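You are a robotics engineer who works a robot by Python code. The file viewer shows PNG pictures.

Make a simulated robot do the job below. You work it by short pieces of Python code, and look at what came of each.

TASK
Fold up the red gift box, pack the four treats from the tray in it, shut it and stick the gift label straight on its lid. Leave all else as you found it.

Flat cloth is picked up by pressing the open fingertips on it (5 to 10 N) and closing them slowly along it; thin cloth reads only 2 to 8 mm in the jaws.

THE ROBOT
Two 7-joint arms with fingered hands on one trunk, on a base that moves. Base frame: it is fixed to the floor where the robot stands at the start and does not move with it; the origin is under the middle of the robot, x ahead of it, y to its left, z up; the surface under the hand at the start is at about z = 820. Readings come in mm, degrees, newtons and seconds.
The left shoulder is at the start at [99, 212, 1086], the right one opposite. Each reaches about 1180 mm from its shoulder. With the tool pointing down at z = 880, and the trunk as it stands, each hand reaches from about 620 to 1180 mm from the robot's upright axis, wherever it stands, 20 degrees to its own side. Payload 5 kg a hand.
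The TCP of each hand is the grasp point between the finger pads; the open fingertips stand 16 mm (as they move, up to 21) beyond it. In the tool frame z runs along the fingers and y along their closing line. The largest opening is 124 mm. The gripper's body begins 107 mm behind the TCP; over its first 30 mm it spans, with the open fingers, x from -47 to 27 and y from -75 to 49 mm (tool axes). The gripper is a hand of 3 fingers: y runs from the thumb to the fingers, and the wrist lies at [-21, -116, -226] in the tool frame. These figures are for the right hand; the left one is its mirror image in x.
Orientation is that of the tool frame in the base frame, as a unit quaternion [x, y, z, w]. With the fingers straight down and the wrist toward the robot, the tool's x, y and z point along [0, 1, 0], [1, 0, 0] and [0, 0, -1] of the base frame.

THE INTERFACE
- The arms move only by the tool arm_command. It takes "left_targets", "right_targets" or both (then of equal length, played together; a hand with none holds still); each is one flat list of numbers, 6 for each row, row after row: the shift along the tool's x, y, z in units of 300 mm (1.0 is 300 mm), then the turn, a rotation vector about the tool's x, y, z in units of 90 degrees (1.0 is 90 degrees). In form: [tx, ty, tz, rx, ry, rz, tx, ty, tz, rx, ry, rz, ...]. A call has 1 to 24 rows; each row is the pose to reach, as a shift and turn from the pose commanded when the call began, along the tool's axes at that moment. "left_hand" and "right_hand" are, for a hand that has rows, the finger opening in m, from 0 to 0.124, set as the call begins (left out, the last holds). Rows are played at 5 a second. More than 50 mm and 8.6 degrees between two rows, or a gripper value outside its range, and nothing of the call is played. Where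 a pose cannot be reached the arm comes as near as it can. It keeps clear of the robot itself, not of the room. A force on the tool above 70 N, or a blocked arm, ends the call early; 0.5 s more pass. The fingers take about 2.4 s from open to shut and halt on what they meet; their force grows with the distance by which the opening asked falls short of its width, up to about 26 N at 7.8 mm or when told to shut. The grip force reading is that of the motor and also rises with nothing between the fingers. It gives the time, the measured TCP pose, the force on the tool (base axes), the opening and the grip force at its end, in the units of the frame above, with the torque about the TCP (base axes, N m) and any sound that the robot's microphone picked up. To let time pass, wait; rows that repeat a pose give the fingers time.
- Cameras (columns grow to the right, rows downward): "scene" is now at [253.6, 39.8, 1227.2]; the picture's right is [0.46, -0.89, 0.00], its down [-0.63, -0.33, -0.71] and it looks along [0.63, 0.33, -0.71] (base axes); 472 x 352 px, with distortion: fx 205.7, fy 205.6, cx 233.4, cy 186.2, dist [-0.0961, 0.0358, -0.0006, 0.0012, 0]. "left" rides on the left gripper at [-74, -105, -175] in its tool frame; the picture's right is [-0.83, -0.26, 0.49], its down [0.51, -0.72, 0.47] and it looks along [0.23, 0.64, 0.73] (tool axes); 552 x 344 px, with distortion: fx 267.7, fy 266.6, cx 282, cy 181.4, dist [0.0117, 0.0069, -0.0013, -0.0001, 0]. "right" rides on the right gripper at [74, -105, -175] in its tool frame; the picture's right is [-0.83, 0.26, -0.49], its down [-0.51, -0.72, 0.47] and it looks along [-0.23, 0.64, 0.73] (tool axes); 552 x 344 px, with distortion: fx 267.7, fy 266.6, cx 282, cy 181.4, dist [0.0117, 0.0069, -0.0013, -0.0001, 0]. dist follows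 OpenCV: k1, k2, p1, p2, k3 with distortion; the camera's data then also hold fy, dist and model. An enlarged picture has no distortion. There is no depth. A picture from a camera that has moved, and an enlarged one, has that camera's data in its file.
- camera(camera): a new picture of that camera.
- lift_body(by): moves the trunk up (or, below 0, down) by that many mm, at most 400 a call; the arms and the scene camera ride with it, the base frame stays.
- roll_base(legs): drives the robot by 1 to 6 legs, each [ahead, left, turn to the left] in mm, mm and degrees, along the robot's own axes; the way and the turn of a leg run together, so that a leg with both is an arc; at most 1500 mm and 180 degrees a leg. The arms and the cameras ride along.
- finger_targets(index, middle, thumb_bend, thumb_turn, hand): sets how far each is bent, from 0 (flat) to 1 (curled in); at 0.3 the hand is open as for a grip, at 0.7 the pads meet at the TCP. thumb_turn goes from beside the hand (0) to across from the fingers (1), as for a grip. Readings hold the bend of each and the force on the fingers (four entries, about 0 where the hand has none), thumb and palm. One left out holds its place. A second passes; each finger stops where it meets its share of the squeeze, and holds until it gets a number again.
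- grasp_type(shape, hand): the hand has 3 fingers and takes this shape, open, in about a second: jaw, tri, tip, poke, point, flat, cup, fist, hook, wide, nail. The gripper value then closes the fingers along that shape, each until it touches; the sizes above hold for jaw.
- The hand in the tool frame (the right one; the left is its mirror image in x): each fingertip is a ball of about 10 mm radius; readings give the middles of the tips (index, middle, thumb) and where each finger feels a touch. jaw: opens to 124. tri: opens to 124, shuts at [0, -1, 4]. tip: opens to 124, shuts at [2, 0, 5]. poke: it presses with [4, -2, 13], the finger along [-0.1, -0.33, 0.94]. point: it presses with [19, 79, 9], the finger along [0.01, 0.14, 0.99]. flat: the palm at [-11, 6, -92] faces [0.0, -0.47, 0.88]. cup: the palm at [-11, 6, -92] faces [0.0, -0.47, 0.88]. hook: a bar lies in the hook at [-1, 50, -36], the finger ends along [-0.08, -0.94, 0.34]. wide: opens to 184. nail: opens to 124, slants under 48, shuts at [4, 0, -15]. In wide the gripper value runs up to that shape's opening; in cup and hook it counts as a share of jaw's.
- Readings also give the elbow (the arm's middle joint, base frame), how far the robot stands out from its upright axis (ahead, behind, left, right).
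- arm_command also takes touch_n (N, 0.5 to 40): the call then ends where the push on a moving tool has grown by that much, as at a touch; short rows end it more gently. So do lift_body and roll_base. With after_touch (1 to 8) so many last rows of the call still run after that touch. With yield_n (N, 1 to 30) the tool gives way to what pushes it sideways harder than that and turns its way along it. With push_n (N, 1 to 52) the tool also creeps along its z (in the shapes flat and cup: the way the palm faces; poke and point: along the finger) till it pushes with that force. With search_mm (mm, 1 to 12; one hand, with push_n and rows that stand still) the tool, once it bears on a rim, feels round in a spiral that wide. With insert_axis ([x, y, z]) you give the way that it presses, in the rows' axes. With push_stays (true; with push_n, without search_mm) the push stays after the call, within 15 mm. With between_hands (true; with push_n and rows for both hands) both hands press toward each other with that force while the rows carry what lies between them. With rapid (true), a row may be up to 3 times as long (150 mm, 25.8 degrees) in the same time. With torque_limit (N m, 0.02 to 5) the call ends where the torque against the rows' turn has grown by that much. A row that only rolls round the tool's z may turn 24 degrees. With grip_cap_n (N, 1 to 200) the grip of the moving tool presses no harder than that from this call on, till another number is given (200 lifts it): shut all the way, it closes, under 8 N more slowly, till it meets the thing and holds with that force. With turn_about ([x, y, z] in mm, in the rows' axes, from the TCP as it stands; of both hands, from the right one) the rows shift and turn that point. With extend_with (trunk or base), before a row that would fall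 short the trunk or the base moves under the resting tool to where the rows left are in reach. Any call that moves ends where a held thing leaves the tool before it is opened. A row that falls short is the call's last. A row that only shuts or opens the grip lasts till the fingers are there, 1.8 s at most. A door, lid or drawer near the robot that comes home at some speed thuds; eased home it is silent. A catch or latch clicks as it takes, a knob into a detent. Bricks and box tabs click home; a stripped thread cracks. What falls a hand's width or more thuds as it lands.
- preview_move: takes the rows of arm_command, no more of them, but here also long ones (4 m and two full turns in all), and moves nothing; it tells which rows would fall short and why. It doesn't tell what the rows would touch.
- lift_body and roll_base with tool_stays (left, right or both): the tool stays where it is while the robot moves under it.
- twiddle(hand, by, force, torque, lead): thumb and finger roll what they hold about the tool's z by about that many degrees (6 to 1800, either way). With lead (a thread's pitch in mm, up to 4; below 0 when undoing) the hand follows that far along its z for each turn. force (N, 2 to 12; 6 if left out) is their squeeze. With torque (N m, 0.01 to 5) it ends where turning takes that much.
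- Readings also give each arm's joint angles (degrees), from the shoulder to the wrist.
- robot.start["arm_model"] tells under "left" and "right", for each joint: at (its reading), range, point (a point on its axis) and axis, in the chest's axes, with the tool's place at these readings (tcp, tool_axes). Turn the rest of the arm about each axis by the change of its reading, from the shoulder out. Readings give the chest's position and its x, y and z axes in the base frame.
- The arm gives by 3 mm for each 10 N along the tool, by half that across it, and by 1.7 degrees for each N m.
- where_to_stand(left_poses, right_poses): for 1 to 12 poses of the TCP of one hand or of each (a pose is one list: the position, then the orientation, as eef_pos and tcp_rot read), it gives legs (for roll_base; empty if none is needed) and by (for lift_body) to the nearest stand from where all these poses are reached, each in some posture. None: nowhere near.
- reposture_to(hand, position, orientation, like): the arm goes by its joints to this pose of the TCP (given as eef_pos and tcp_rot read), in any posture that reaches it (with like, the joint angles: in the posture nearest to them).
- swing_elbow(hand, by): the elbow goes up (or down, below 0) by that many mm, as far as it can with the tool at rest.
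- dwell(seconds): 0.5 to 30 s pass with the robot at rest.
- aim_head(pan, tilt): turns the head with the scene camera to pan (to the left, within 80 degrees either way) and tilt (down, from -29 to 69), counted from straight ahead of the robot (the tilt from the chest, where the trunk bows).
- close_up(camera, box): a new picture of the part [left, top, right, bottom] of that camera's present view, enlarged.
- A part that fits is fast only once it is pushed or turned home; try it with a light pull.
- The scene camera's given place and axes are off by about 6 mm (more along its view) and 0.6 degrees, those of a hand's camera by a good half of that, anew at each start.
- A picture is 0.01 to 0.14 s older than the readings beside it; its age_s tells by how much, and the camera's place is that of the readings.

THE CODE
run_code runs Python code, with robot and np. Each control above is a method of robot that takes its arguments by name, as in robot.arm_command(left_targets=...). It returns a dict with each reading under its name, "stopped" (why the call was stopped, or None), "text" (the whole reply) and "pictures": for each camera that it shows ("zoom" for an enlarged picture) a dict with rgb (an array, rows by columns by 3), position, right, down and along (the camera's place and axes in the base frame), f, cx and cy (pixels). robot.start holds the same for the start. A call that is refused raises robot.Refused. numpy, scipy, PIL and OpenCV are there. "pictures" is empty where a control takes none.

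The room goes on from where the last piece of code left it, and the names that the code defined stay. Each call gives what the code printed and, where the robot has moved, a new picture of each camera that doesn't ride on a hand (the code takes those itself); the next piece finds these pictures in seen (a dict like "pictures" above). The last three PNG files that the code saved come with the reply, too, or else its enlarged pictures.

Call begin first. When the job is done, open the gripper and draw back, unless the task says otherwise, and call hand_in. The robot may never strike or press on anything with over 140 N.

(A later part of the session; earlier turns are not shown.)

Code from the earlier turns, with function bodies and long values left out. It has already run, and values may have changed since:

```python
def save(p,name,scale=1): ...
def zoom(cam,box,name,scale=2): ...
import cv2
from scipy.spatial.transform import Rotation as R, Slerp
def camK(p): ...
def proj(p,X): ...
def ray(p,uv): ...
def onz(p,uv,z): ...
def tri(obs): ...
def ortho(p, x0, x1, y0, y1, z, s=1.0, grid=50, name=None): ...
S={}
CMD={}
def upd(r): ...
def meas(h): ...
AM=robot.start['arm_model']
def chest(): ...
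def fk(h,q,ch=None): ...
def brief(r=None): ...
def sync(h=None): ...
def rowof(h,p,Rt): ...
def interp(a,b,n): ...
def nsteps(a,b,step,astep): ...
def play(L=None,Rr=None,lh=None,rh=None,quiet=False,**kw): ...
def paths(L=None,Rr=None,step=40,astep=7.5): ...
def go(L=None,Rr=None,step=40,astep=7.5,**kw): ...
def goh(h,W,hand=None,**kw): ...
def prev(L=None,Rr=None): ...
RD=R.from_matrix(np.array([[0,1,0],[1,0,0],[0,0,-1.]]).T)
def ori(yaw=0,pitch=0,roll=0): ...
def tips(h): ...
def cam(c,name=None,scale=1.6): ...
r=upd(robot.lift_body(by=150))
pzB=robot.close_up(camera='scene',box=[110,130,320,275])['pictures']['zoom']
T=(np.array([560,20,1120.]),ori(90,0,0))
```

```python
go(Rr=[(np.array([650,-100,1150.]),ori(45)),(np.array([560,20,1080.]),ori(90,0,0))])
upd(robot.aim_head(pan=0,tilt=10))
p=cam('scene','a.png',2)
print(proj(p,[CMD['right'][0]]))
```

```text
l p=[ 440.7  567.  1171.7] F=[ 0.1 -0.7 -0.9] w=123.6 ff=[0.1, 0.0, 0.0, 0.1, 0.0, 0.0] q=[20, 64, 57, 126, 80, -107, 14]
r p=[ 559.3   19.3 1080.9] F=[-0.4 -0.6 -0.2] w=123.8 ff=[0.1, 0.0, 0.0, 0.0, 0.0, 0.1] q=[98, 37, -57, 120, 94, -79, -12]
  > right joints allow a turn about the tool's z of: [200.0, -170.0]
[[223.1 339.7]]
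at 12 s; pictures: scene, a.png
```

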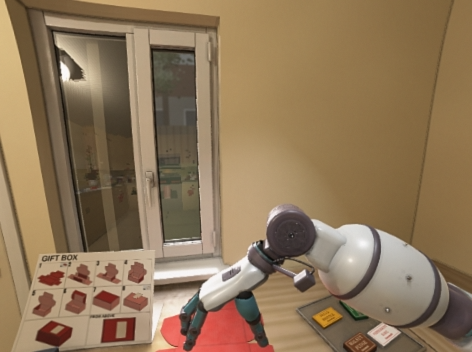

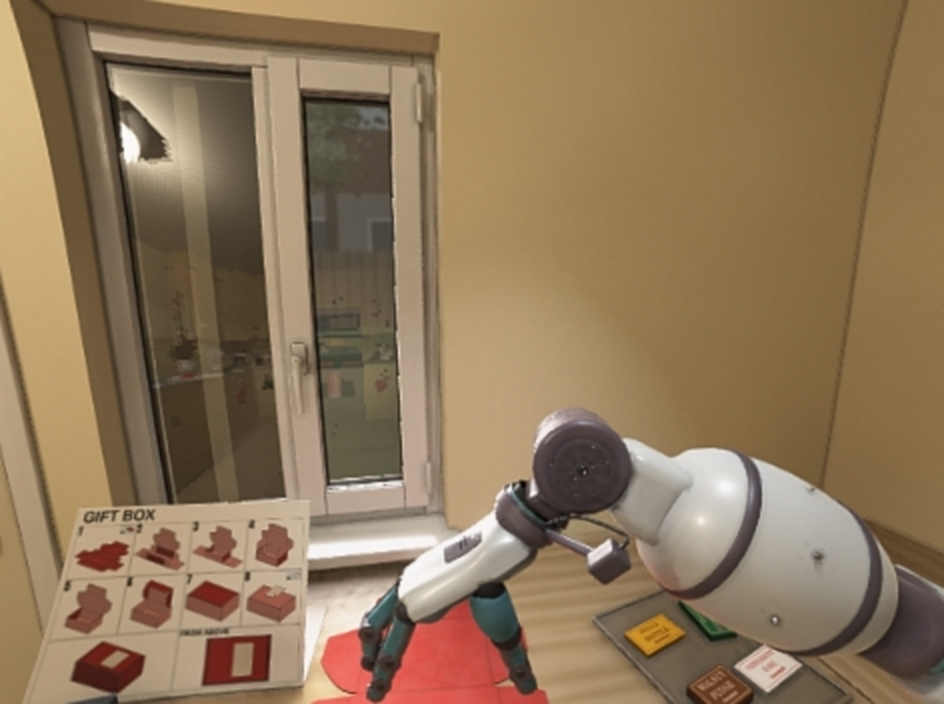

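```python
def rect(p,O,U,V,ur,vr,s=2,grid=20,lab=True):
    """image right = U, image down = V"""
    W=int((ur[1]-ur[0])*s);H=int((vr[1]-vr[0])*s)
    us=ur[0]+np.arange(W)/s; vs=vr[0]+np.arange(H)/s
    vv,uu=np.meshgrid(vs,us,indexing='ij')
    X=np.array(O)+uu.reshape(-1,1)*np.array(U)+vv.reshape(-1,1)*np.array(V)
    uv=proj(p,X).astype(np.float32).reshape(H,W,2)
    im=np.ascontiguousarray(cv2.remap(p['rgb'],uv[...,0],uv[...,1],cv2.INTER_CUBIC))
    if grid:
        for v in range(int(np.ceil(vr[0]/grid))*grid,int(vr[1]),grid):
            for u in range(int(np.ceil(ur[0]/grid))*grid,int(ur[1]),grid):
                cv2.drawMarker(im,(int((u-ur[0])*s),int((v-vr[0])*s)),(0,255,255),cv2.MARKER_CROSS,4,1)
            if lab: cv2.putText(im,str(v),(2,int((v-vr[0])*s)+4),0,0.33,(0,0,255),1)
        for u in range(int(np.ceil(ur[0]/grid))*grid,int(ur[1]),grid):
            if lab: cv2.putText(im,str(u),(int((u-ur[0])*s)-10,10),0,0.33,(0,0,255),1)
    return im
def zoomat(c,X,margin=10,minw=40):
    p=cam(c); uv=proj(p,X); lo=uv.min(0)-margin; hi=uv.max(0)+margin
    H,W=p['rgb'].shape[:2]
    ce=(lo+hi)/2; w=np.maximum(hi-lo,minw)/2; lo=ce-w;hi=ce+w
    box=[max(0,lo[0]),max(0,lo[1]),min(W,hi[0]),min(H,hi[1])]
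    return robot.close_up(camera=c,box=[float(round(b)) for b in box])['pictures']['zoom']
go(Rr=(np.array([560,20,1110.]),ori(90,0,-40)),quiet=True)
print(CMD['right'][1].as_matrix().round(2).tolist())
upd(robot.aim_head(pan=0,tilt=15))
def handview(label):
    p,Rt=meas('right'); M=Rt.as_matrix()
    pts=p+Rt.apply([[0,-100,-170],[0,140,-170],[0,-100,30],[0,140,30]])
    z=zoomat('scene',pts,2)
    im=rect(z,p,M[:,1],M[:,2],(-110,150),(-170,35),s=2)
    for t in S['right_fingertips']: cv2.circle(im,(int((t[1]+110)*2),int((t[2]+170)*2)),20,(0,255,0),1)
    cv2.putText(im,label,(300,40),0,0.7,(255,255,255),2)
    print(label,S['right_fingertips'],S['right_bend'],S['right_gripper_width'])
    return im
ims=[handview('jaw')]
for sh in('poke','point','nail'):
    upd(robot.grasp_type(shape=sh,hand='right')); ims.append(handview(sh))
save(np.vstack([np.hstack(ims[:2]),np.hstack(ims[2:])]),'a.png')
```

```text
[[-0.77, 0.0, 0.64], [0.0, 1.0, -0.0], [-0.64, 0.0, -0.77]]
jaw [[8.9, 71.2, 4.1], [-15.5, 72.1, 5.1], [0.0, -72.0, 2.5]] [0.3, 0.3, 0.3, 0.97] 123.8
poke [[3.5, 5.1, 6.8], [-12.8, -4.5, -54.2], [13.0, -3.6, -44.5]] [0.68, 0.92, 1.0, 0.94] 0.0
point [[18.5, 82.7, -1.7], [-13.9, -10.3, -63.5], [24.4, 39.5, -33.3]] [0.26, 0.97, 1.0, 0.58] 0.0
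nail [[1.2, 70.8, 3.1], [-11.8, -4.7, -57.8], [2.0, -66.6, 3.3]] [0.31, 0.93, 0.33, 0.97] 111.3
at 19 s; pictures: scene, a.png
```

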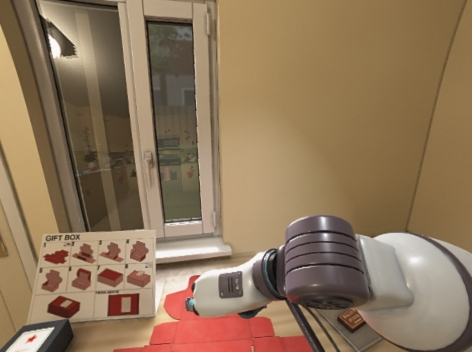

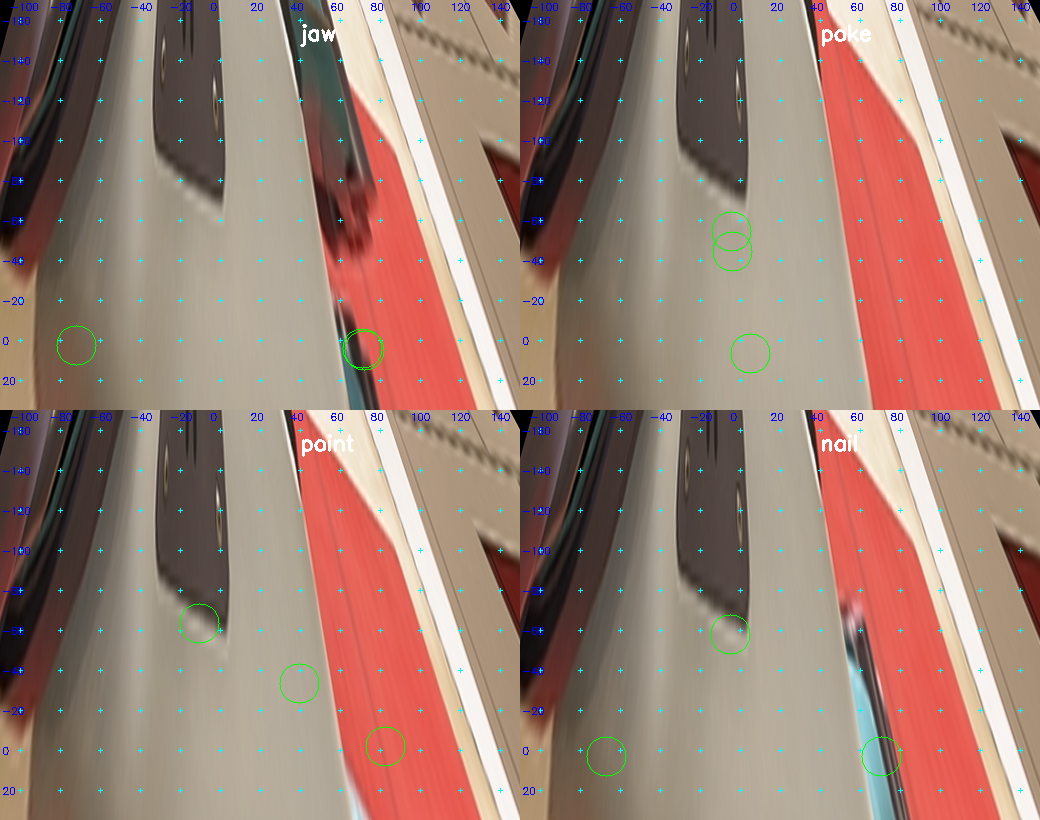

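```python
go(Rr=(np.array([500,20,1130.]),ori(90,0,40)))
upd(robot.aim_head(pan=0,tilt=12))
ims=[handview('nail')]
for sh in('poke','point','jaw'):
    upd(robot.grasp_type(shape=sh,hand='right')); ims.append(handview(sh))
save(np.vstack([np.hstack(ims[:2]),np.hstack(ims[2:])]),'a.png')
ims=[]
for sh,w in(('jaw',0.0),('tip',0.0),('nail',0.03),('nail',0.0)):
    upd(robot.grasp_type(shape=sh,hand='right')); play(Rr=[CMD['right']]*14,rh=w,quiet=True); ims.append(handview(sh+str(w)))
save(np.vstack([np.hstack(ims[:2]),np.hstack(ims[2:])]),'b.png')
ims=[]
for sh in('flat','hook','fist','wide'):
    upd(robot.grasp_type(shape=sh,hand='right')); ims.append(handview(sh))
save(np.vstack([np.hstack(ims[:2]),np.hstack(ims[2:])]),'c.png')
```

```text
l p=[ 441.   566.9 1171.8] F=[ 0.5 -0.3  0. ] w=123.6 ff=[0.0, 0.1, 0.0, 0.0, 0.1, 0.1] q=[20, 64, 57, 126, 80, -107, 14]
r p=[ 498.8   20.4 1131.5] F=[-0.2  0.   0.9] w=117.6 ff=[0.0, 0.0, 0.0, 0.0, 0.0, 0.0] q=[96, 33, -55, 108, 124, -88, 1]
  > right joints allow a turn about the tool's z of: [210.0, -90.0]
nail [[-0.1, 71.6, 4.1], [-12.8, -5.0, -57.2], [0.9, -73.1, 2.5]] [0.3, 0.93, 0.34, 0.97] 117.6
poke [[3.7, 6.6, 4.9], [-12.7, -3.9, -53.6], [13.8, -0.1, -45.6]] [0.7, 0.92, 1.0, 0.93] 0.0
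point [[18.5, 81.0, -2.9], [-13.8, -9.5, -62.6], [23.7, 39.1, -33.0]] [0.26, 0.97, 0.94, 0.6] 0.0
jaw [[8.9, 70.9, 4.1], [-16.7, 62.6, 4.9], [2.7, -66.6, 2.6]] [0.31, 0.36, 0.34, 0.96] 110.2
jaw0.0 [[5.6, 5.1, 4.1], [-15.5, 3.8, 3.8], [-4.3, -3.7, 1.6]] [0.71, 0.71, 0.7, 1.0] 0.1
tip0.0 [[3.9, 5.1, 4.6], [-12.6, -3.9, -69.1], [-1.1, -8.2, 2.9]] [0.7, 0.99, 0.7, 1.0] 0.0
nail0.03 [[4.8, 24.0, -14.8], [-12.6, -4.2, -56.5], [3.3, -25.6, -16.3]] [0.71, 0.93, 0.5, 1.0] 30.2
nail0.0 [[6.5, 5.4, -15.1], [-13.2, -2.9, -66.7], [0.9, -7.9, -17.3]] [0.76, 0.99, 0.55, 1.0] 0.1
flat [[15.2, 116.7, -27.8], [-15.2, 126.3, -18.4], [56.5, 66.7, -57.7]] [0.01, 0.03, 0.34, 0.22] 118.9
hook [[12.7, 43.8, -18.8], [-15.0, 49.2, -11.5], [62.0, 60.7, -52.5]] [0.57, 0.5, 0.34, 0.14] 40.0
fist [[8.1, -5.9, -68.2], [-13.4, -10.0, -61.8], [27.3, 24.9, -23.5]] [0.99, 0.96, 0.87, 0.64] 0.0
wide [[8.9, 97.6, -17.7], [-15.7, 93.0, -14.0], [2.8, -99.2, -15.2]] [0.17, 0.2, 0.03, 0.82] 151.9
at 65 s; pictures: scene, a.png, b.png, c.png
```

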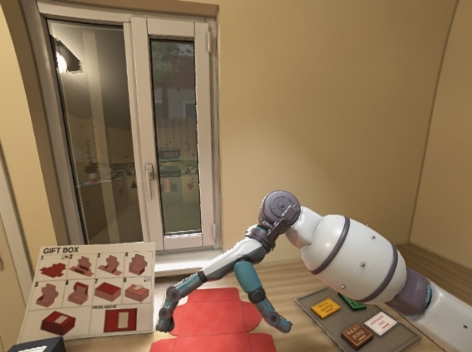

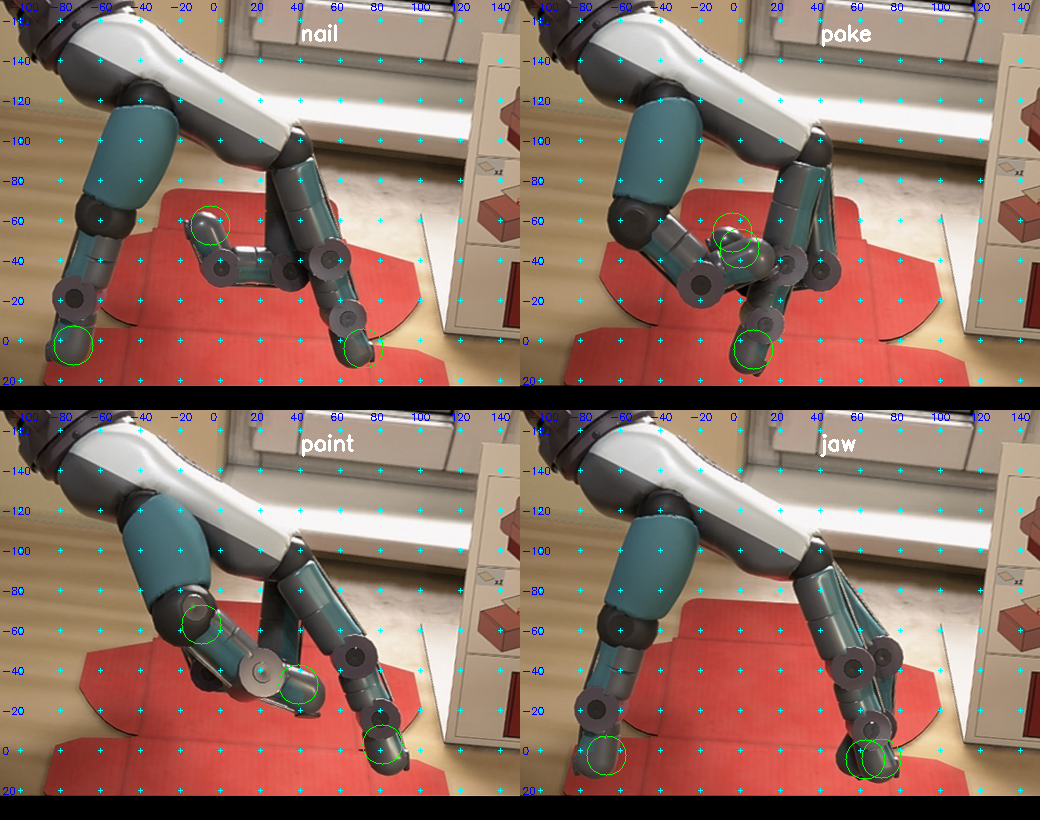

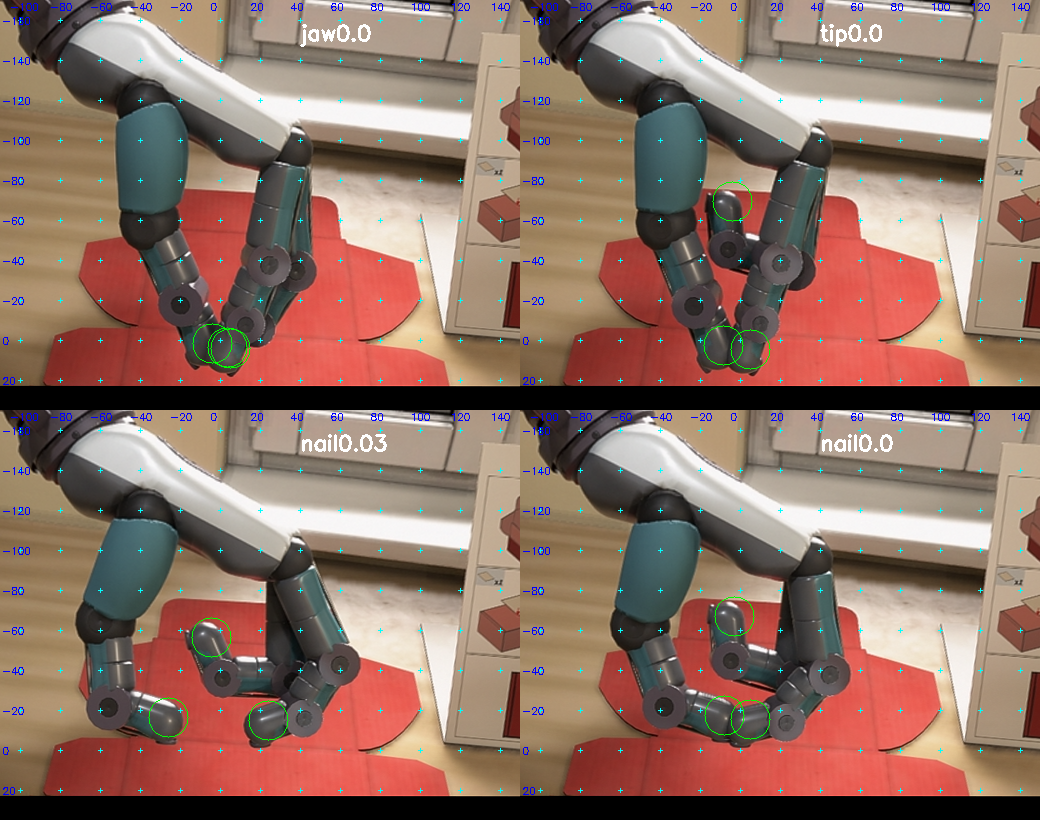

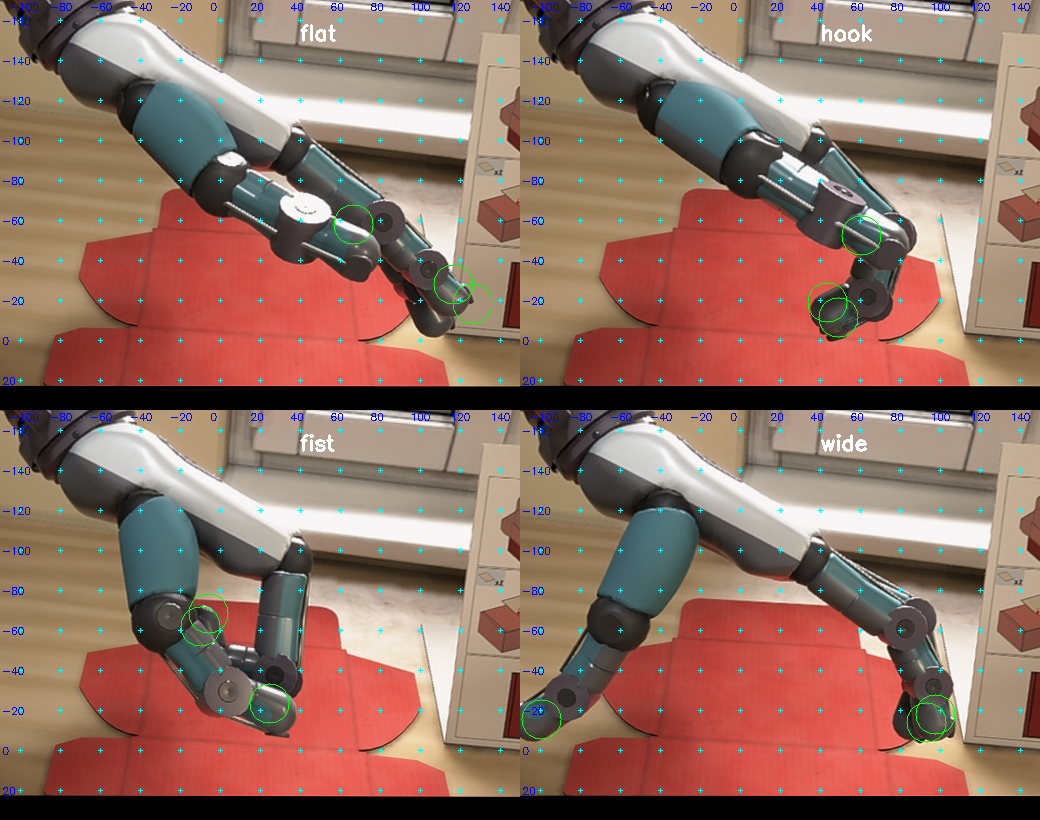

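```python
upd(robot.grasp_type(shape='jaw',hand='right'))
go(Rr=(np.array([520,-280,1100.]),ori(35,0,0)),L=(np.array([480,380,1130.]),ori(-30)))
r=upd(robot.roll_base(legs=[[-110,40,5]])); sync(); print(r['text'])
upd(robot.aim_head(pan=0,tilt=22))
p=cam('scene','a.png',2)
```

```text
l p=[ 478.7  379.6 1130.4] F=[ 0.2  0.1 -0.9] w=123.5 ff=[0.0, 0.0, 0.0, 0.1, 0.1, 0.0] q=[20, 75, 38, 135, 93, -85, 10]
r p=[ 518.1 -279.4 1101.1] F=[ 0.7  0.7 -0.5] w=116.1 ff=[0.0, 0.0, 0.0, 0.1, 0.0, 0.0] q=[90, 84, -46, 137, 89, -68, 19]
  > left joints allow a turn about the tool's z of: [190.0, -40.0]
  > right joints allow a turn about the tool's z of: [30.0, -200.0]
time: 70.6
left_eef_pos: [333.7, 453.3, 1130.4]
left_tcp_rot: [0.843, 0.538, 0.001, 0.0]
left_ft_force: [-0.3, -0.4, 0.1]
left_wrist_torque: [0.0, 0.0, 0.01]
left_gripper_width: 123.5
left_gripper_force: 0.2
left_shape: jaw
left_bend: [0.3, 0.3, 0.3, 0.97]
left_finger forces: [0.0, 0.0, 0.0, 0.1, 0.1, 0.1]
left_fingertips: [[-9.3, 71.2, 4.1], [15.7, 72.1, 4.8], [-0.7, -73.1, 2.0]]
left_joint angles: [19.6, 74.6, 38.0, 135.3, 93.0, -84.8, 10.2]
left_elbow: [-83.9, 720.8, 1122.3]
right_eef_pos: [428.1, -199.6, 1100.9]
right_tcp_rot: [0.422, 0.907, 0.002, 0.003]
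right_ft_force: [0.6, 0.2, -0.2]
right_wrist_torque: [0.01, 0.04, -0.01]
right_gripper_width: 116.1
right_gripper_force: 0.1
right_shape: jaw
right_bend: [0.3, 0.3, 0.34, 0.97]
right_finger forces: [0.0, 0.0, 0.0, 0.0, 0.1, 0.0]
right_fingertips: [[8.9, 70.9, 3.7], [-15.3, 72.2, 5.7], [-0.1, -72.7, 2.1]]
right_joint angles: [90.4, 84.5, -45.7, 137.5, 88.9, -67.8, 18.9]
right_elbow: [92.7, -636.0, 1220.1]
trunk travel left (down, up): [-424.0, 139.0]
robot x, y, heading: [-114.9, 32.6, 4.7]
stands out: [612.0, 261.0, 768.0, 770.0]
chest position: [-54.8, 38.1, 1239.2]
chest axes: [[0.8797, 0.077, -0.4692], [-0.087, 0.9962, 0.0004], [0.4674, 0.0405, 0.8831]]
head pan, tilt: [0.0, 11.9]
at 72 s; pictures: scene, a.png
```

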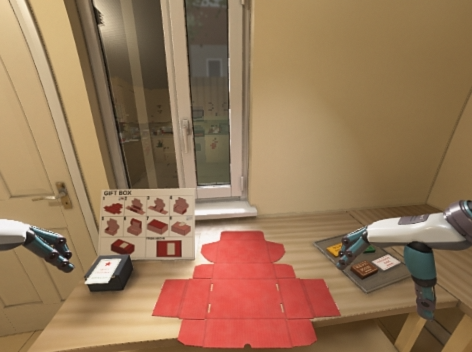

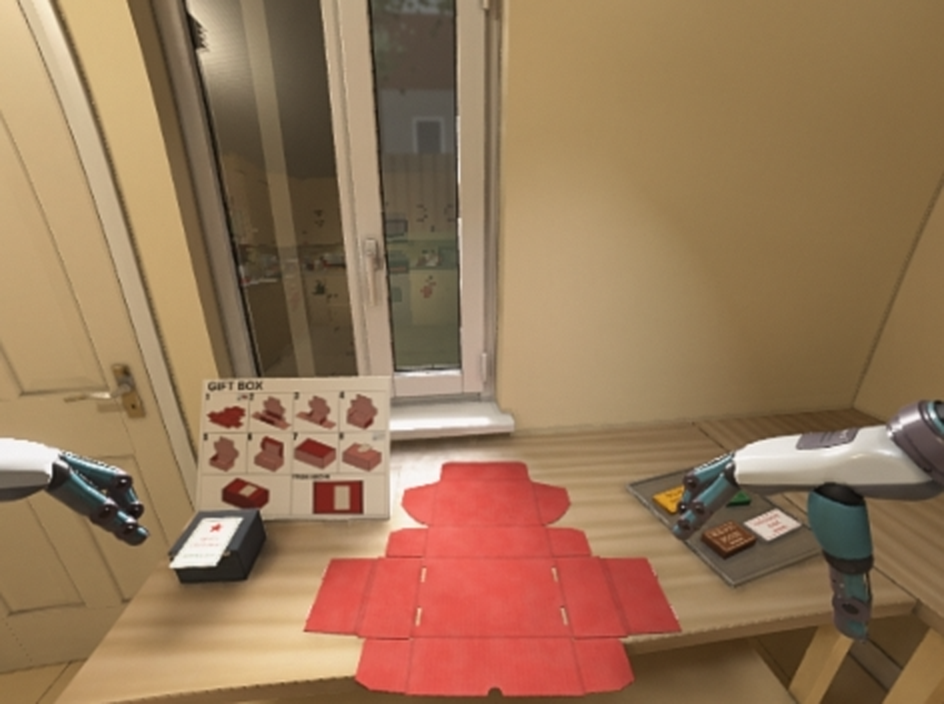

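```python
pC0=cam('scene')
pcard=zoom('scene',[75,178,205,300],'b.png')
upd(robot.aim_head(pan=0,tilt=42))
pC=cam('scene')
pzC=zoomat('scene',[[440,360,820],[440,-240,820],[1020,360,820],[1020,-240,820]],2)
ortho(pzC,400,1020,-300,400,821,1.4,name='a.png');
ortho(pC,350,1300,-800,800,821,0.7,grid=100,name='c.png');
```

```text
at 76 s; pictures: scene, b.png, a.png, c.png
```

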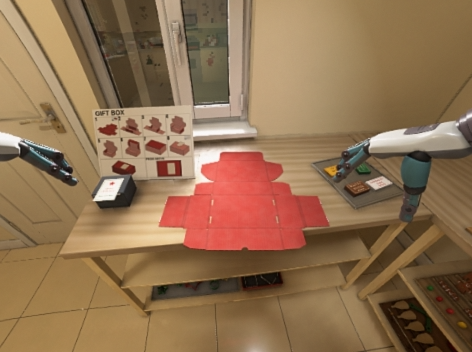

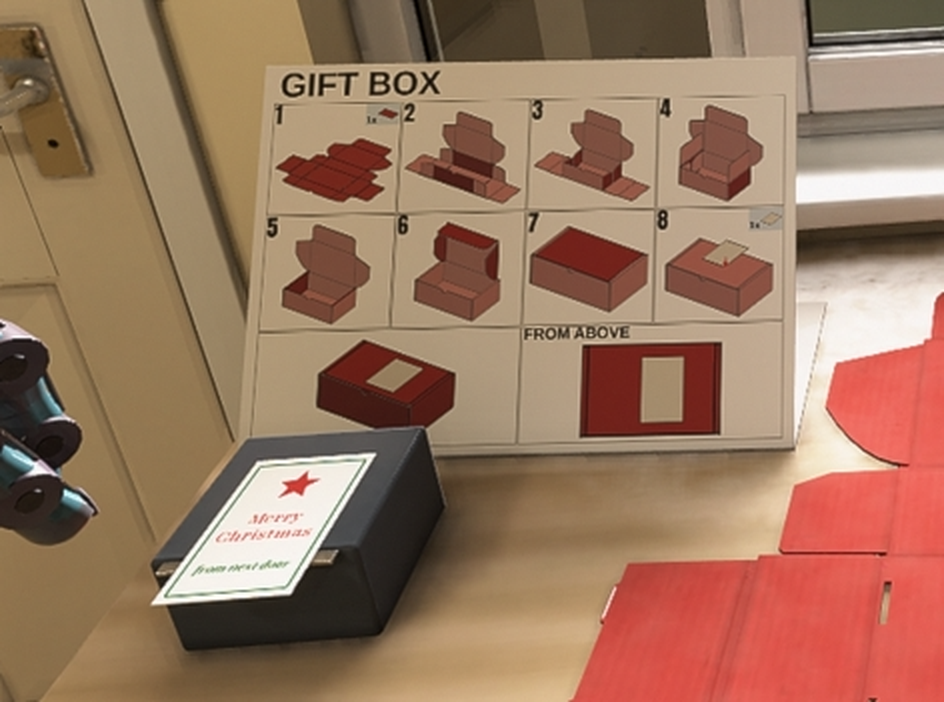

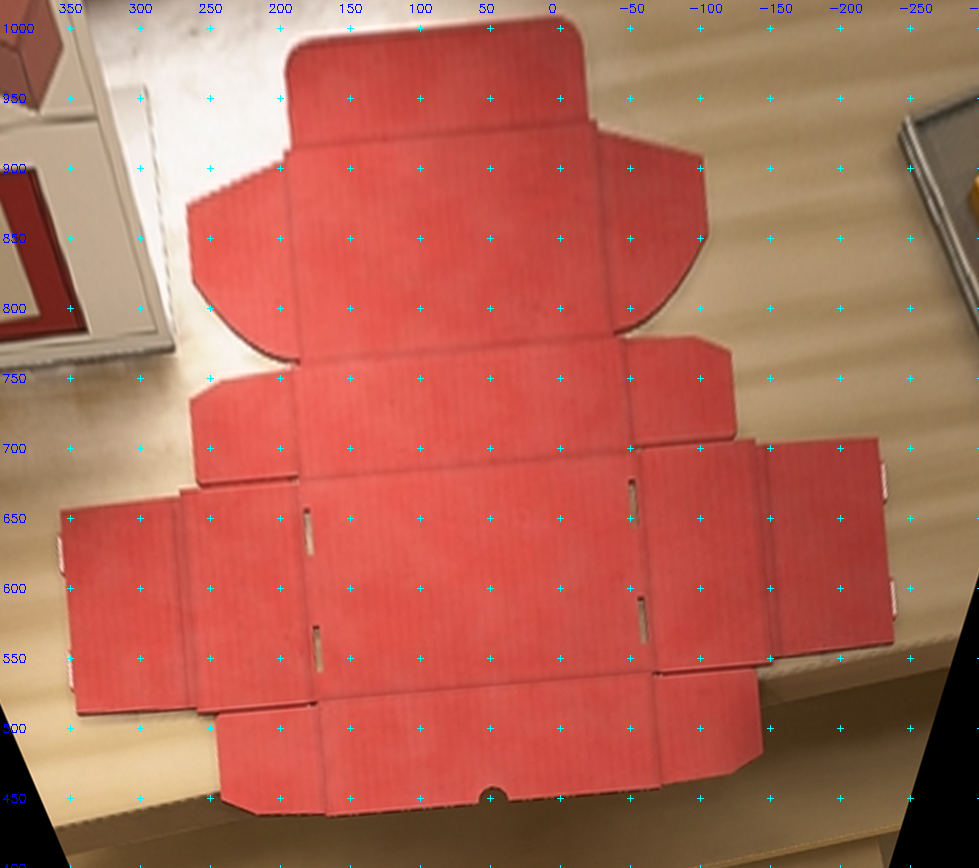

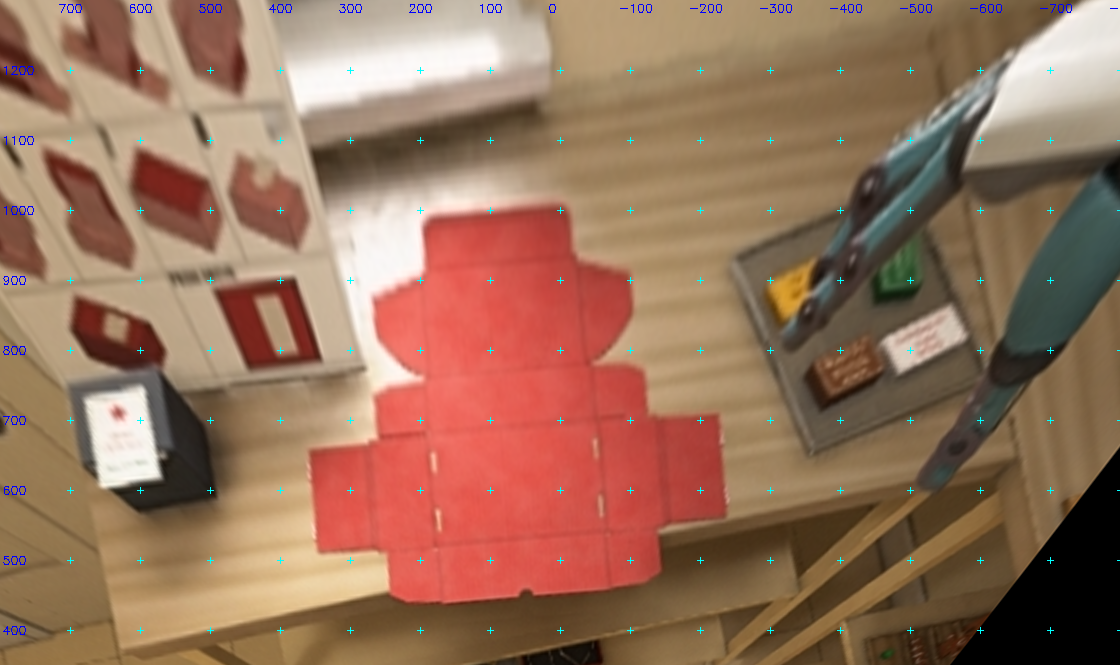

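```python
BOX={'o':np.array([609.5,60.,823.]),'yaw':4.8}
def bR(): return R.from_euler('z',BOX['yaw'],degrees=True)
def B(u,v,w=0): return BOX['o']+bR().apply([u,v,w])
def toB(X): return bR().inv().apply(np.array(X,float)-BOX['o'])
def btop(p,ur,vr,w=0,s=2,grid=20):
    # image up=+u, image right=-v ; labels show -u and -v
    M=bR().as_matrix()
    return rect(p,B(0,0,w),-M[:,1],-M[:,0],(-vr[1],-vr[0]),(-ur[1],-ur[0]),s,grid)
z=zoomat('scene',[B(-170,0),B(100,0),B(-170,310),B(100,310)],2); save(btop(z,(-180,110),(0,310),0,3.2),'a.png')
z=zoomat('scene',[B(-170,0),B(100,0),B(-170,-310),B(100,-310)],2); save(btop(z,(-180,110),(-310,0),0,3.2),'b.png')
z=zoomat('scene',[B(70,210),B(410,210),B(70,-210),B(410,-210)],2); save(btop(z,(60,410),(-215,215),0,2.4),'c.png')
```

```text
at 79 s; pictures: a.png, b.png, c.png
```

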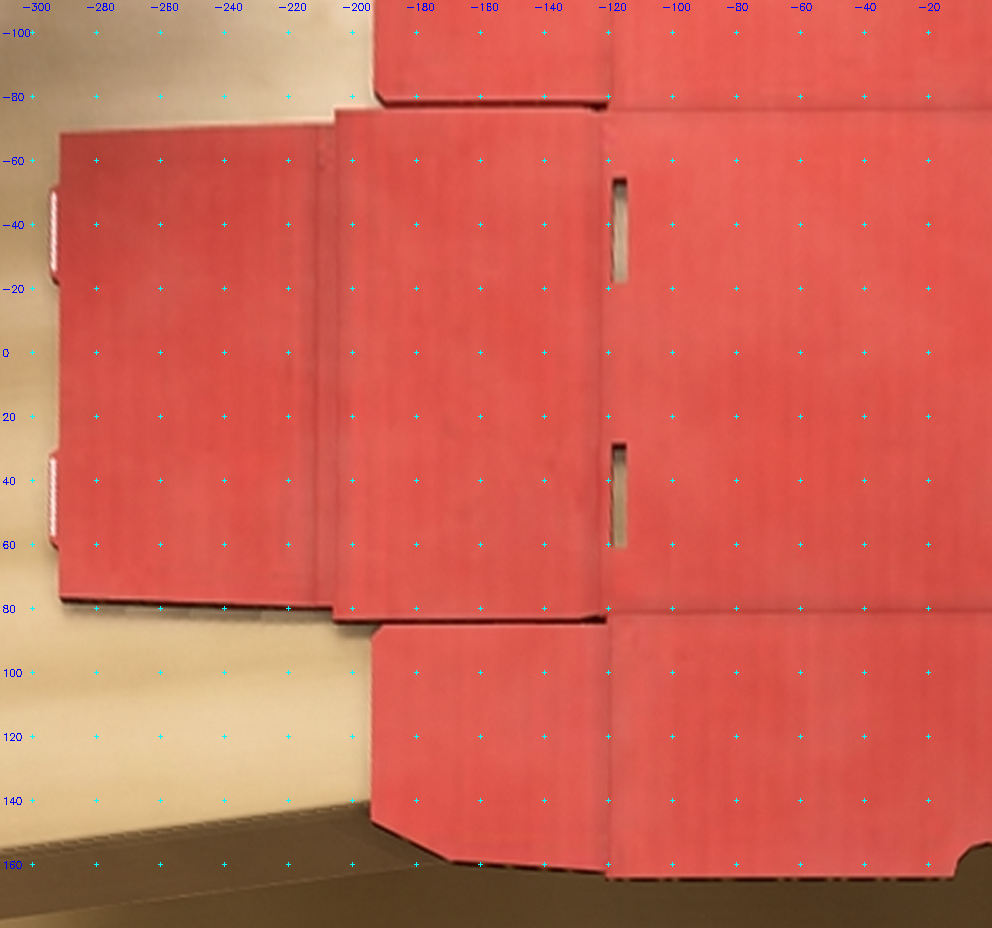

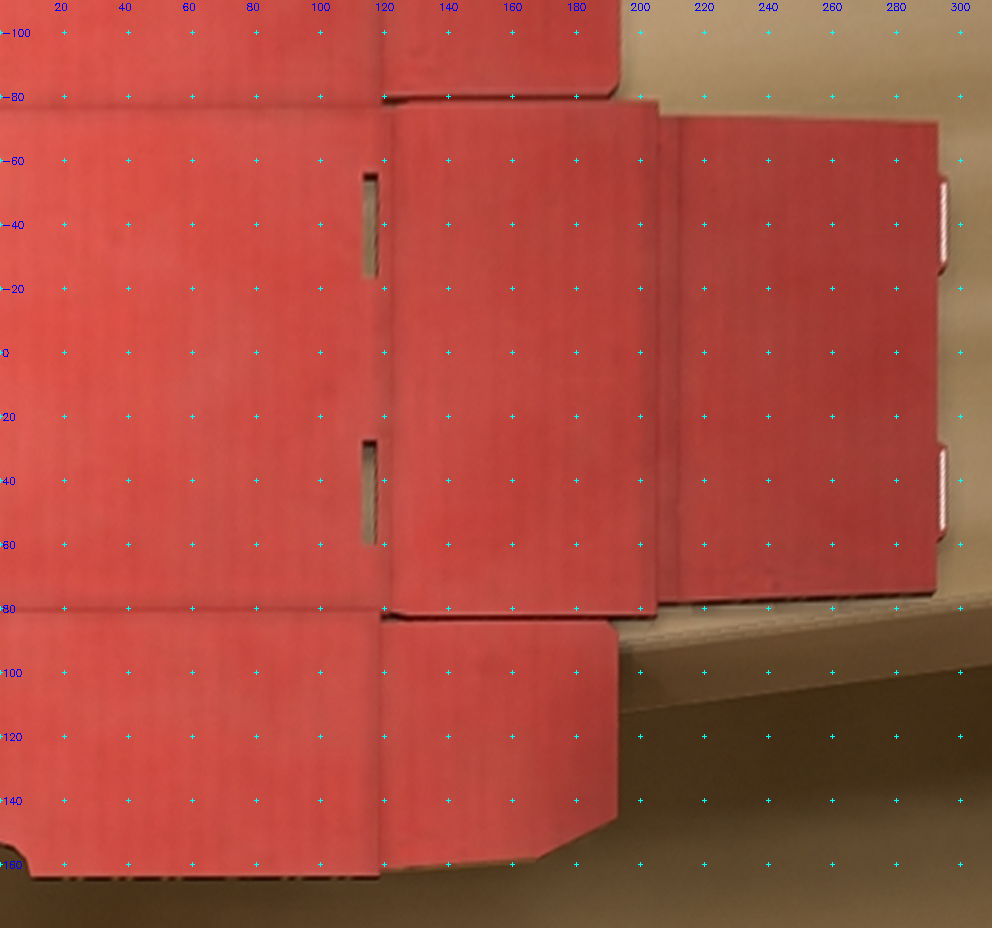

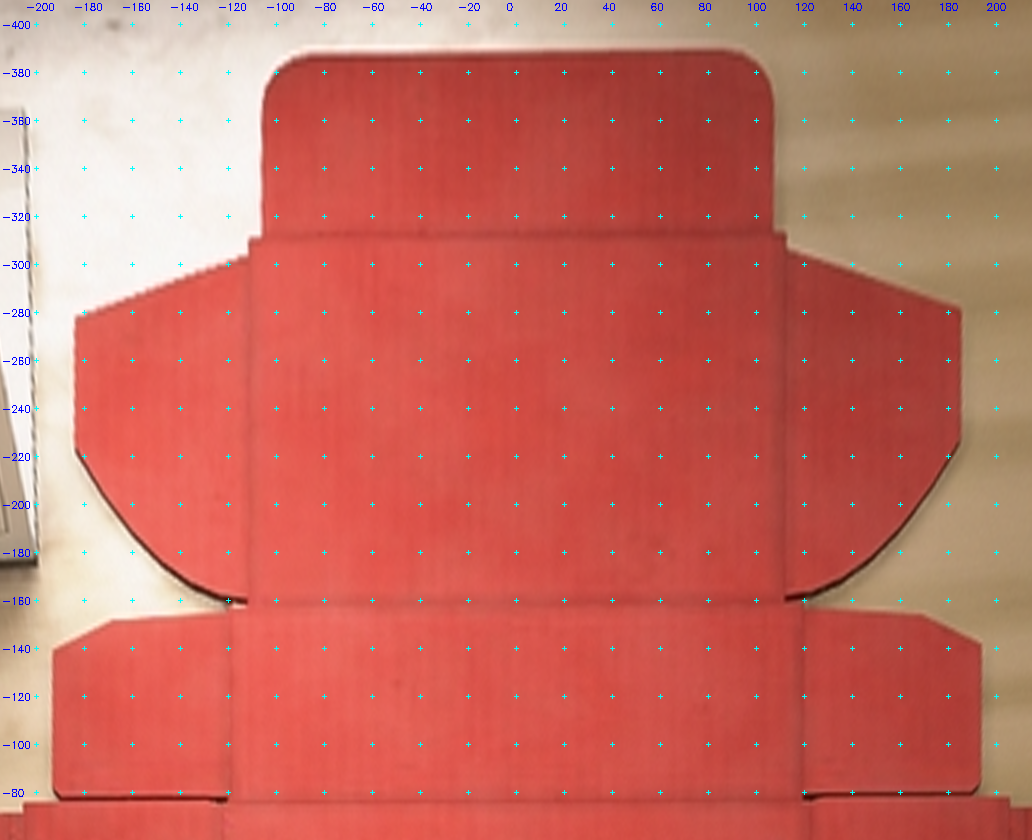

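```python
BOX['o']=B(-2.2,0); BOX['yaw']=5.05
HU,HV=78.5,122.
def rot(axis,deg): return R.from_rotvec(np.array(axis,float)*np.radians(deg)).as_matrix()
ANG=dict(F=0,Bk=0,FL=0,FR=0,BL=0,BR=0,Lid=0,T=0,DL=0,DR=0,SL=0,SR=0,SL1=0,SL2=0,SR1=0,SR2=0)
def panels(A=None):
    a=dict(ANG); a.update(A or {}); P={}; Fr={}
    # frame: origin on hinge, e=outward dir, t=along hinge, n=inner-face normal
    def child(par,org,e,ang):
        o,M=par; e=np.array(e,float); n=np.array([0,0,1.]); t=np.cross(n,e)
        return (o+M@np.array(org,float), M@rot(-t,ang)@np.c_[e,t,n])
    def poly(f,pts): return np.array([f[0]+f[1]@np.array([x,y,0.]) for x,y in pts])
    base=(BOX['o'],bR().as_matrix()); Fr['base']=base
    P['base']=poly(base,[(-HU,-HV),(HU,-HV),(HU,HV),(-HU,HV)])
    for nm,s in(('F',-1),('Bk',1)):
        f=child(base,[s*HU,0,0],[s,0,0],a[nm]); Fr[nm]=f
        P[nm]=poly(f,[(0,-119.5),(82,-119.5),(82,119.5),(0,119.5)])
        for side,sv in(('L',1),('R',-1)):
            k=nm[0]+side; g=child(f,[0,sv*s*119.5,0],[0,sv*s,0],a[k]); Fr[k]=g
            P[k]=poly(g,[(x,-sv*s*y) for x,y in[(0,3),(74,3),(74,65),(50,77),(0,80)]])
    lid=child(Fr['Bk'],[82,0,0],[1,0,0],a['Lid']); Fr['Lid']=lid
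    P['Lid']=poly(lid,[(0,-111.5),(153.5,-111.5),(153.5,111.5),(0,111.5)])
    t=child(lid,[153.5,0,0],[1,0,0],a['T']); Fr['T']=t
    P['T']=poly(t,[(0,-106.5),(58,-106.5),(71,-101),(77,-88),(77,88),(71,101),(58,106.5),(0,106.5)])
    for side,sv in(('L',1),('R',-1)):
        g=child(lid,[0,sv*111.5,0],[0,sv,0],a['D'+side]); Fr['D'+side]=g
        P['D'+side]=poly(g,[(x,-sv*y) for x,y in[(0,3),(15,6),(29,14),(42,25),(57,43),(73,67),(73,122),(0,146)]])
        s0=child(base,[0,sv*HV,0],[0,sv,0],a['S'+side]); Fr['S'+side]=s0
        P['S'+side]=poly(s0,[(0,-80),(83,-80),(83,80),(0,80)])
        s1=child(s0,[83,0,0],[1,0,0],a['S'+side+'1']); Fr['S'+side+'1']=s1
        s2=child(s1,[7,0,0],[1,0,0],a['S'+side+'2']); Fr['S'+side+'2']=s2
        P['I'+side]=poly(s2,[(0,-76),(80,-73),(80,73),(0,76)])
    return P,Fr
def overlay(p,A=None,scale=2,name=None,only=None):
    im=cv2.resize(p['rgb'],None,fx=scale,fy=scale,interpolation=cv2.INTER_CUBIC); P,_=panels(A)
    for k,q in P.items():
        if only and k not in only: continue
        pts=np.concatenate([np.linspace(q[i],q[(i+1)%len(q)],8) for i in range(len(q))])
        uv=(proj(p,pts)+0.5)*scale-0.5
        if np.abs(uv).max()<9000: cv2.polylines(im,[np.round(uv*16).astype(np.int32)],True,(0,255,255),1,cv2.LINE_AA,4)
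    if name: save(im,name)
    return im
def bori(yaw=0,pitch=0,roll=0): return ori(BOX['yaw']+yaw,pitch,roll)
def at(X,Rt,pt): return (np.array(X,float)-Rt.apply(pt),Rt)
def look(name='a.png',A=None,pts=None,ov=False,scale=2):
    pts=pts if pts is not None else [B(-170,300),B(-170,-300),B(100,300,100),B(100,-300,100),B(100,0,320)]
    z=zoomat('scene',pts,2)
    if ov: overlay(z,A,scale,name)
    else: save(z,name,scale)
    return z
Lh=bori(-70,0)
go(L=at(B(35,55,90),Lh,[0,0,15]),lh=0.0)
play(L=[CMD['left']]*6,quiet=True)
go(L=at(B(35,55,15),Lh,[0,0,15]))
print(S['left_fingertips'])
r=go(L=at(B(35,55,-10),Lh,[0,0,15]),step=2,touch_n=2)
print(tips('left'))
z=look(ov=True)
```

```text
l p=[638.8 115.4 929.6] F=[ 0.   0.2 -0.5] w=13.8 ff=[0.1, 0.1, 0.0, 0.1, 0.0, 0.1] q=[-47, 146, 59, 96, 118, -31, -25]
r p=[ 427.2 -199.  1101. ] F=[-0.1  0.9  0.1] w=116.1 ff=[0.0, 0.1, 0.0, 0.0, 0.0, 0.0] q=[90, 84, -46, 137, 89, -68, 19]
  > left joints allow a turn about the tool's z of: [30.0, -10.0]
l p=[636.7 117.6 851.9] F=[-0.1 -0.6  0.7] w=0.1 ff=[0.1, 0.0, 0.0, 0.0, 0.0, 0.0] q=[-54, 147, 59, 94, 112, -28, -25]
r p=[ 427.  -199.3 1101. ] F=[ 0.1 -0.3  0.1] w=116.1 ff=[0.0, 0.0, 0.0, 0.0, 0.0, 0.0] q=[90, 84, -45, 137, 89, -68, 19]
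  > left joints allow a turn about the tool's z of: [20.0, 0.0]
[[-8.7, 5.6, 5.6], [14.4, 2.1, 3.1], [1.0, -6.0, 1.8]]
l p=[636.8 118.6 838.3] F=[ 0.6 -1.  -0.1] w=0.1 ff=[0.0, 0.0, 0.0, 0.0, 0.1, 0.0] q=[-55, 147, 60, 93, 111, -28, -25]
r p=[ 427.  -199.3 1100.4] F=[-0.4 -0.8 -0.3] w=116.1 ff=[0.0, 0.1, 0.1, 0.0, 0.0, 0.1] q=[90, 84, -45, 138, 89, -68, 19]
STOPPED: stopped in row 9 (left hand): the force on the tool changed by as much as was asked; the commanded pose now lies on the row's line, as far along as the tool got
  > left joints allow a turn about the tool's z of: [20.0, 0.0]
  > stopped in row 9 (left hand): the force on the tool changed by as much as was asked; the commanded pose now lies on the row's line, as far along as the tool got
[[631.3 109.8 832.7]
 [650.7 122.8 835.2]
 [635.2 124.5 836.5]]
at 92 s; pictures: scene, a.png
```

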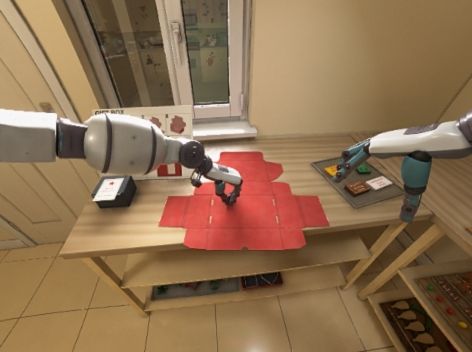

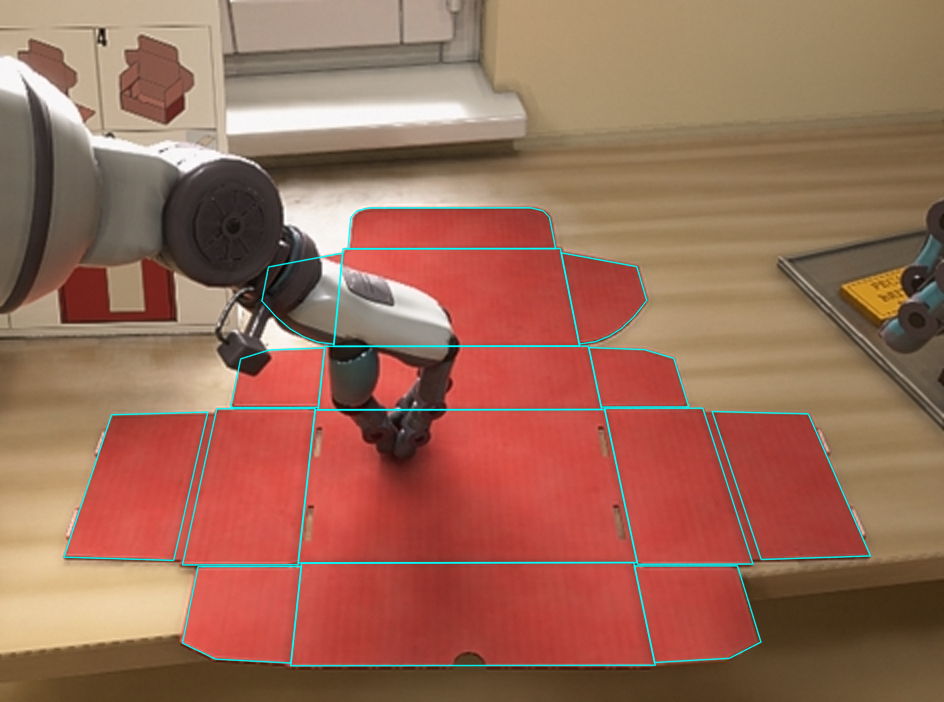

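```python
print(S['left_elbow'],S['right_elbow'])
go(L=at(B(35,55,12),Lh,[0,0,15]),quiet=True)
r=upd(robot.swing_elbow(hand='left',by=-150)); brief(r); print(S['left_elbow'])
BOX['o'][2]=822.
go(L=at(B(35,55,2),Lh,[0,0,15]),step=3,quiet=True)
r=play(L=[CMD['left']]*8,push_n=8,push_stays=True)
print(tips('left'))
upd(robot.grasp_type(shape='point',hand='right'))
PT=np.array([18.5,81.5,-2.5])
Rf=bori(30,55)
def arcF(a,rad=62,off=10,v=-25):
    a=np.radians(a); return B(-HU-rad*np.cos(a)-off*np.sin(a), v, rad*np.sin(a)-off*np.cos(a))
W=[at(B(-230,-60,120),Rf,PT),at(B(-190,-25,-25),Rf,PT)]+[at(arcF(a),Rf,PT) for a in(-10,30,60,90,120,140)]
prev(Rr=W); print(S['right_fingertips'])
```

```text
[335.6, 524.5, 1262.1] [96.1, -638.6, 1216.6]
l p=[636.9 117.6 850.8] F=[ 0.3 -0.3  0.4] w=0.1 ff=[0.0, 0.0, 0.1, 0.1, 0.0, 0.0] q=[-66, 143, 77, 94, 98, -39, -19]
r p=[ 426.8 -199.7 1100.8] F=[-0.7  1.5  0.2] w=116.1 ff=[0.0, 0.1, 0.0, 0.0, 0.0, 0.1] q=[90, 84, -45, 138, 89, -68, 19]
  > left hand out of reach, approached as far as the arm can: row 1
[319.1, 550.4, 1191.3]
l p=[637.6 116.3 838.1] F=[-0.4  0.1  7.4] w=0.1 ff=[0.0, 0.0, 0.0, 0.0, 0.0, 0.0] q=[-63, 144, 71, 93, 101, -35, -21]
r p=[ 426.2 -199.4 1101. ] F=[-0.1 -0.3 -0.7] w=116.1 ff=[0.0, 0.1, 0.0, 0.1, 0.1, 0.0] q=[90, 84, -45, 138, 89, -68, 19]
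  > left joints allow a turn about the tool's z of: [20.0, -10.0]
[[631.5 107.6 834.2]
 [651.5 120.5 835. ]
 [636.  122.2 836.3]]
right hand would fall short: row 1, 2, 3, 4, 5, 6 (row 1: joint 4 at its end (1 is at the shoulder); short by 230.0 mm and 46.0 degrees; another posture of the arm reaches the last pose; with extend_with the robot looks for a place from which the rows are in reach)
[[18.4, 82.3, -2.2], [-13.9, -8.3, -66.6], [24.1, 40.7, -32.8]]
at 101 s; pictures: scene
```

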